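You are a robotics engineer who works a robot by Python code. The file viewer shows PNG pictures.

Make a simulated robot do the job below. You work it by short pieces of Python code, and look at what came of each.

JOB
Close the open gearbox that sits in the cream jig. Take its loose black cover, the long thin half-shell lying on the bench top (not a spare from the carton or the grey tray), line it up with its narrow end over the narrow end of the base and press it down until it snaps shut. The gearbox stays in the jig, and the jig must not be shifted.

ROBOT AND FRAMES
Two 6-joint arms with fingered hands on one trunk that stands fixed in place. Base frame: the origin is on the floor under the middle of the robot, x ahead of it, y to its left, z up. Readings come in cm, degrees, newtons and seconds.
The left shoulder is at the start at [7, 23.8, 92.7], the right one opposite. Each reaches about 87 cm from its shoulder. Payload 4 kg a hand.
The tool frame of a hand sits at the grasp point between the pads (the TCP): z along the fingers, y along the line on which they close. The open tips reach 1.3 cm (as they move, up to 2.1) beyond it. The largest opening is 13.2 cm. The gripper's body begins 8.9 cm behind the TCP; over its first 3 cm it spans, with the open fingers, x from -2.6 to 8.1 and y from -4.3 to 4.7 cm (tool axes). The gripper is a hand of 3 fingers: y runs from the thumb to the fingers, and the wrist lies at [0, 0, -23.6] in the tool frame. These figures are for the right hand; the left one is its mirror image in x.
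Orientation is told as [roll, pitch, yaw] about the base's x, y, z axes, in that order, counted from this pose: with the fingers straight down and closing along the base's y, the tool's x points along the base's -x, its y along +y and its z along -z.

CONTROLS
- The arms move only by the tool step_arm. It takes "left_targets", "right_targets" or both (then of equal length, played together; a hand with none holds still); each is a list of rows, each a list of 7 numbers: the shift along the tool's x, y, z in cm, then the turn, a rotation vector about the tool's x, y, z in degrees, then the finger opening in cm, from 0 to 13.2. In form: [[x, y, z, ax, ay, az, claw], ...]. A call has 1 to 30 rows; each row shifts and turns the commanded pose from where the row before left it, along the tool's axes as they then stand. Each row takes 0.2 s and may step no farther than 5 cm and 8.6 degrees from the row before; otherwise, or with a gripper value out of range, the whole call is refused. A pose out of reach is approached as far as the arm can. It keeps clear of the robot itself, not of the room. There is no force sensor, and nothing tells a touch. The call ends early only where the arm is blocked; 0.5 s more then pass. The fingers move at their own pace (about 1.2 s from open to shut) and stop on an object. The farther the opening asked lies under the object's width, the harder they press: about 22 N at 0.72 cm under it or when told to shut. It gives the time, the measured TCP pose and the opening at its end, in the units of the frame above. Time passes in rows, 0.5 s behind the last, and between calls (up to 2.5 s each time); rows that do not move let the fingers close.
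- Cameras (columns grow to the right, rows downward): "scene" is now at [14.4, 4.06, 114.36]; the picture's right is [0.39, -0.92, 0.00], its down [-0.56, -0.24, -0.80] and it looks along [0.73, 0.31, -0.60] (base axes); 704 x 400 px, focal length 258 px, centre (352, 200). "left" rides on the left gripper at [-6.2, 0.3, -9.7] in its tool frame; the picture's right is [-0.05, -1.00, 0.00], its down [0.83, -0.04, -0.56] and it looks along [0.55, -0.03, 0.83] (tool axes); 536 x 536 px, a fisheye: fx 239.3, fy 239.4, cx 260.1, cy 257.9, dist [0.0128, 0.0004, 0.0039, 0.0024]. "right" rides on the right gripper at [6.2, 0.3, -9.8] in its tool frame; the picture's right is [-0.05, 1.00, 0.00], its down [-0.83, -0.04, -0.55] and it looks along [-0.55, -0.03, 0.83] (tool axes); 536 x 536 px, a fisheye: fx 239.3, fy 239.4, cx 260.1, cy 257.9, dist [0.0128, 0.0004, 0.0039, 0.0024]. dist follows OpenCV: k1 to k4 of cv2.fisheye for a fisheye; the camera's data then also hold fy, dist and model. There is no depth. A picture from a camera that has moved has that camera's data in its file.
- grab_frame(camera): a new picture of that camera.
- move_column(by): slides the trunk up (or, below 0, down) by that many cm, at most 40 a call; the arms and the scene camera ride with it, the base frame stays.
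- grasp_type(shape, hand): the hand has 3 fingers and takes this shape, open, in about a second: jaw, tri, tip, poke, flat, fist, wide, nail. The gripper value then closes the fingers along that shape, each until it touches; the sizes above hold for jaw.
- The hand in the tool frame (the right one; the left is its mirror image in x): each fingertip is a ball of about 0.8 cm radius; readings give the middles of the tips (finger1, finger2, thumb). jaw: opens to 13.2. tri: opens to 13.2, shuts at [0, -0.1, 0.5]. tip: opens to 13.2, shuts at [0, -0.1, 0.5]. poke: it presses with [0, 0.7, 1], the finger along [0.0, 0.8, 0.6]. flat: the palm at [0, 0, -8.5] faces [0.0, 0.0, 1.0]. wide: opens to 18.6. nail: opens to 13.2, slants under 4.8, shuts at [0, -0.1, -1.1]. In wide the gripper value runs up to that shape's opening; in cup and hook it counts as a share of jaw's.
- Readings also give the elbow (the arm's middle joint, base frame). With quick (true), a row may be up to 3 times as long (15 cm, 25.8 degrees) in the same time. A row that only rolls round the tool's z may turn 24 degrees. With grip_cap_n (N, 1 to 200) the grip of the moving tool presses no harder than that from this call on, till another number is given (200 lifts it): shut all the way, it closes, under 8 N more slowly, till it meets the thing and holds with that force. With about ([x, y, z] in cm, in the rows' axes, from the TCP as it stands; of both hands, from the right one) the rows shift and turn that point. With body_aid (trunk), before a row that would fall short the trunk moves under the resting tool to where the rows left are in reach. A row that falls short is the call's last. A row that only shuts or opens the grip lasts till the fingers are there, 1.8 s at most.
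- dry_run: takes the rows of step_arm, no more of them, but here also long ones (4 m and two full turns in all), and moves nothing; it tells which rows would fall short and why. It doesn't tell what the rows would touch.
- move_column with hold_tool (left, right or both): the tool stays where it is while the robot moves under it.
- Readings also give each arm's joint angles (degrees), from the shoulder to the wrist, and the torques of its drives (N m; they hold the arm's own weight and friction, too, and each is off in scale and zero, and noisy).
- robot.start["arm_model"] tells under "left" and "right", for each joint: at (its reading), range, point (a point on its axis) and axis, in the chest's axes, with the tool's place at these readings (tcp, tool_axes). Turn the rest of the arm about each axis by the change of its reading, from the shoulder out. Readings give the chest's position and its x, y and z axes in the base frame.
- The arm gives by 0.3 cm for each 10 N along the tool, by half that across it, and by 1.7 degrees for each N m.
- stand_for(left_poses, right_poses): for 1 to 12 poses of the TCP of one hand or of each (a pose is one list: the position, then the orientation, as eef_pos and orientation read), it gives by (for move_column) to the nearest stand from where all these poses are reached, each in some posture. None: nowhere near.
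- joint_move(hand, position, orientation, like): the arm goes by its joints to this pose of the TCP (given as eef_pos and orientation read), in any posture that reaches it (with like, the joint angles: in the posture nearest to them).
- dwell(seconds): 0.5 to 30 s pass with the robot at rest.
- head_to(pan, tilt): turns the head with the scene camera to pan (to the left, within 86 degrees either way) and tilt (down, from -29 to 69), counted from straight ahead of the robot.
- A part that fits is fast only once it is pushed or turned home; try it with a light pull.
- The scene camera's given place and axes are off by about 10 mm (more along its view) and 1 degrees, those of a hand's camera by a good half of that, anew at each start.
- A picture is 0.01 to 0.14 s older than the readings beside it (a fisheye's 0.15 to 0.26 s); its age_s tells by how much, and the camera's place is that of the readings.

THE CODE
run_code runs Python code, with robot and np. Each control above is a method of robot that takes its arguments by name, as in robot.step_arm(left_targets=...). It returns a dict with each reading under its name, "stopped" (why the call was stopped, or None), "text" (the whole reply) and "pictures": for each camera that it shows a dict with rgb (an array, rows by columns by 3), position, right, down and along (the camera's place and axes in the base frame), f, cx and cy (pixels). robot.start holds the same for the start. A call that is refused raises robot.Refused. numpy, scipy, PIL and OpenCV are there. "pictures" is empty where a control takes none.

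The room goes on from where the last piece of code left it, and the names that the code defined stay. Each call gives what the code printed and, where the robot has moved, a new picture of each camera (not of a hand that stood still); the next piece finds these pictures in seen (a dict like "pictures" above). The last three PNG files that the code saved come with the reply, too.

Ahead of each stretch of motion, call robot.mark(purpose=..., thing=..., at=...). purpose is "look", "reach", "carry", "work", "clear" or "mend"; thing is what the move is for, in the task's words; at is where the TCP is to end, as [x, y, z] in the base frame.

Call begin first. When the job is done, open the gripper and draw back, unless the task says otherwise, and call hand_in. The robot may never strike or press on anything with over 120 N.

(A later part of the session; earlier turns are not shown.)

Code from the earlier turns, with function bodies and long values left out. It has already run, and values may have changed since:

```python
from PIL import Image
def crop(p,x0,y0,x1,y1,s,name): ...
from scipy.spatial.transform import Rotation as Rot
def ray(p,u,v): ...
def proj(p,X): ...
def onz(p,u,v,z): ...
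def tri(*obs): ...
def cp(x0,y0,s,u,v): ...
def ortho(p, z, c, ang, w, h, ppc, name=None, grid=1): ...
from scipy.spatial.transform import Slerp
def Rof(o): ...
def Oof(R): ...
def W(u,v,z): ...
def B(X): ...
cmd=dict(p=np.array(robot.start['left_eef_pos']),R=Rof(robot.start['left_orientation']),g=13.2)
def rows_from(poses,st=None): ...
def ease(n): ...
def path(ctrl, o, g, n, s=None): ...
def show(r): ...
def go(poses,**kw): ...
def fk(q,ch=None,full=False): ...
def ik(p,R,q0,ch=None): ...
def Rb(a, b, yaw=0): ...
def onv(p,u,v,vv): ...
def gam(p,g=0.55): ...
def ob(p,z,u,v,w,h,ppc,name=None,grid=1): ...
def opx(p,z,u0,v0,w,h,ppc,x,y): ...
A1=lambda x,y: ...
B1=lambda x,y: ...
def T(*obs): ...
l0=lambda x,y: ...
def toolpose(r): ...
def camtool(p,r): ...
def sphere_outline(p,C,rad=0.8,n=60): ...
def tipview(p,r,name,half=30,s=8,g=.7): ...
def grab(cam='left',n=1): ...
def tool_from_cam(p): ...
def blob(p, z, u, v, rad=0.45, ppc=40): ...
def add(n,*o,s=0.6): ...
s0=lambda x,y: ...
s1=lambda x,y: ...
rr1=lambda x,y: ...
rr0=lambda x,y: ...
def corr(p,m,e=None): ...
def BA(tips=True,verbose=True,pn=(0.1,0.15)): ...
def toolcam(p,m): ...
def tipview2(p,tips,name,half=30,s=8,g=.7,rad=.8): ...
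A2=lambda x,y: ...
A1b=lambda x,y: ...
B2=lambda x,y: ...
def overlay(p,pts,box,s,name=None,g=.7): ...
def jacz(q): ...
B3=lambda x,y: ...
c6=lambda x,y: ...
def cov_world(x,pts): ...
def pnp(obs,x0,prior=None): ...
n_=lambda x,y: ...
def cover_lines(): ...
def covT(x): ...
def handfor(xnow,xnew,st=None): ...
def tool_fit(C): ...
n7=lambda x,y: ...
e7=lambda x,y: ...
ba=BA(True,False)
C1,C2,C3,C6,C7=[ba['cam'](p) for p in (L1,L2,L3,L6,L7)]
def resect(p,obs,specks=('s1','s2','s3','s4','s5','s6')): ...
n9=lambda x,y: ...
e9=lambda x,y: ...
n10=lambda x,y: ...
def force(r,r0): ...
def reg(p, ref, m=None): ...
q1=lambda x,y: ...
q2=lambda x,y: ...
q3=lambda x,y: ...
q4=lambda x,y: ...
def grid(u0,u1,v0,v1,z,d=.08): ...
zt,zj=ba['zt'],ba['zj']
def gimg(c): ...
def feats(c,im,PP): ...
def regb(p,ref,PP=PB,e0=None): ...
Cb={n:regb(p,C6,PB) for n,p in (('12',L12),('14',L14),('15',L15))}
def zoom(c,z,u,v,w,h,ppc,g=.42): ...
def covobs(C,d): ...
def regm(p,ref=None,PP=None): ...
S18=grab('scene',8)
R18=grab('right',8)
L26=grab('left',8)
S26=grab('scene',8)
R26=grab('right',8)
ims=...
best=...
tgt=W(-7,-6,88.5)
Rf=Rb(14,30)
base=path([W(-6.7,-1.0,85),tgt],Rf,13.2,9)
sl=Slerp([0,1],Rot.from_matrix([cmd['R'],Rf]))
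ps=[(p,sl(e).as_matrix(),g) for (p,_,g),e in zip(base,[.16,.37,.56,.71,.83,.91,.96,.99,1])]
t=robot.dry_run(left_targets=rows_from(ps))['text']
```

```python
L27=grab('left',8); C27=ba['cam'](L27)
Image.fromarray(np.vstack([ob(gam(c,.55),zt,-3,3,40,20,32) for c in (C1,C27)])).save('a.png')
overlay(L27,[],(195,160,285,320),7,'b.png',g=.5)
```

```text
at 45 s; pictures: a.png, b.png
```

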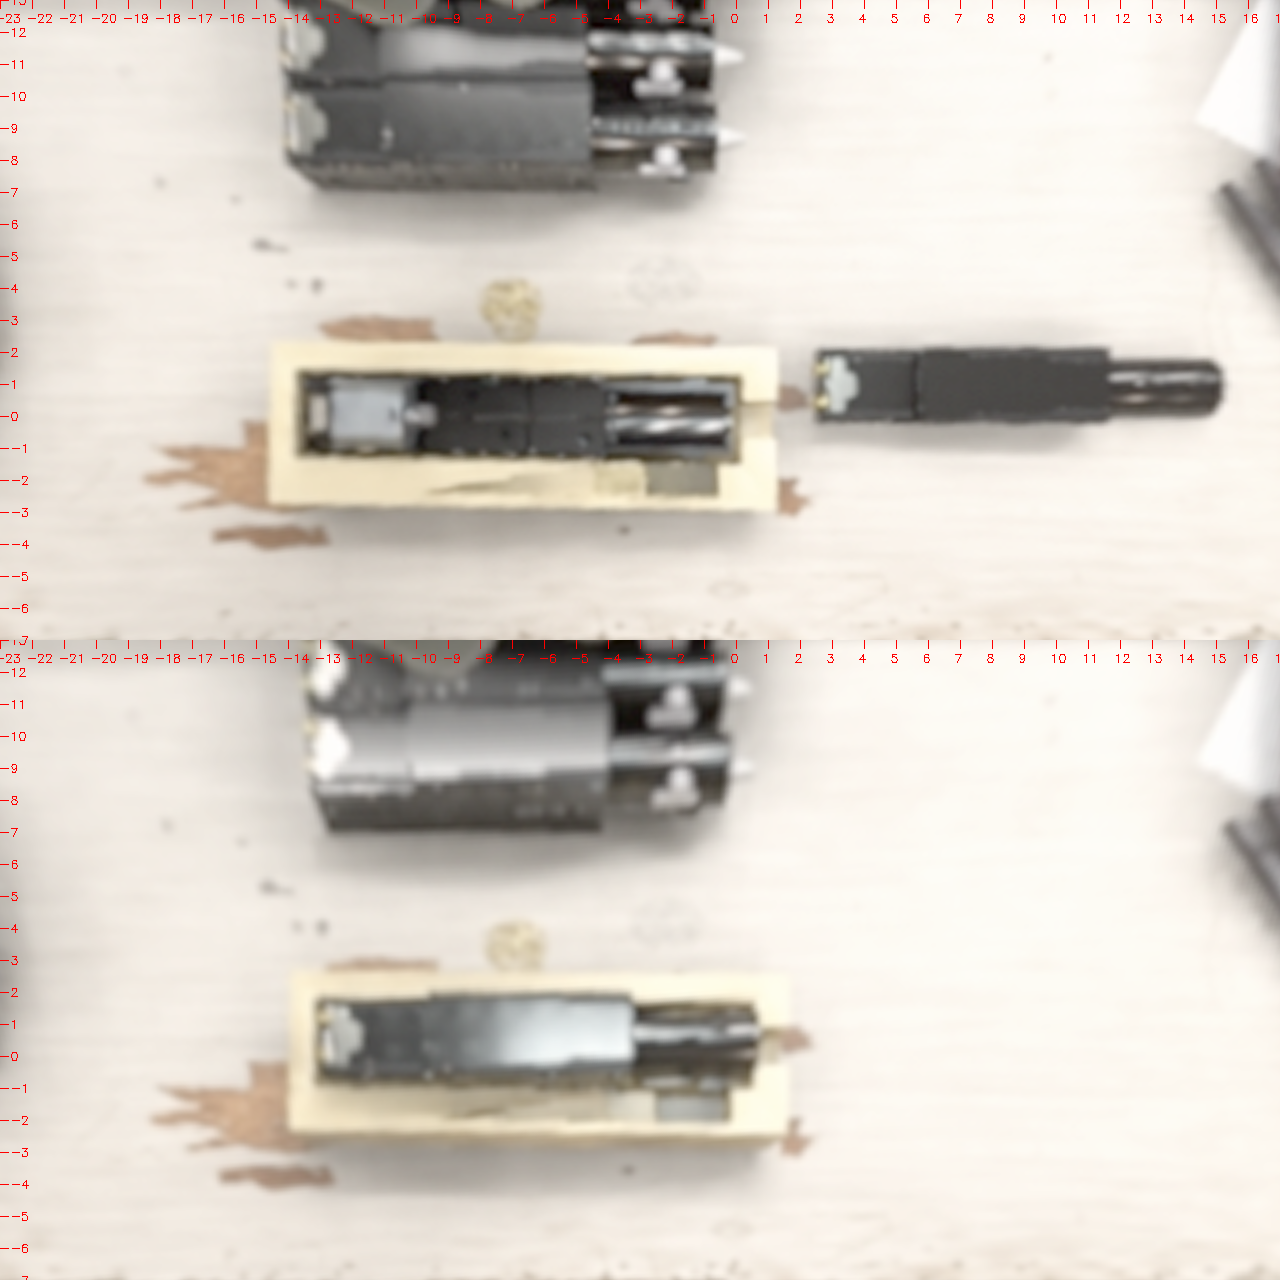

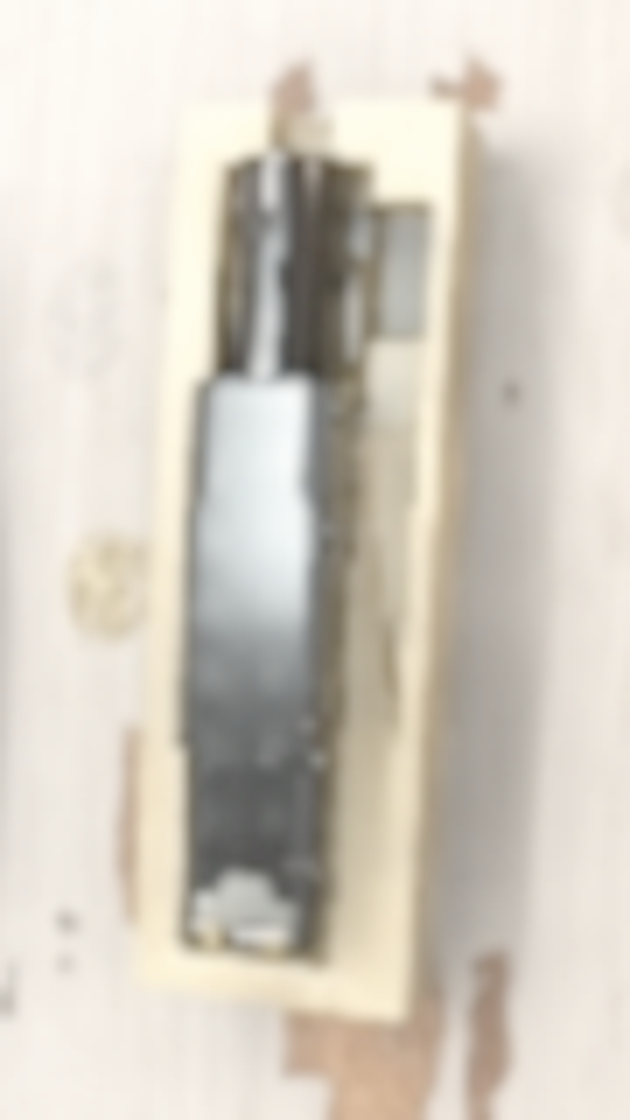

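Request:
hand_in()

```text
Handed in.
```

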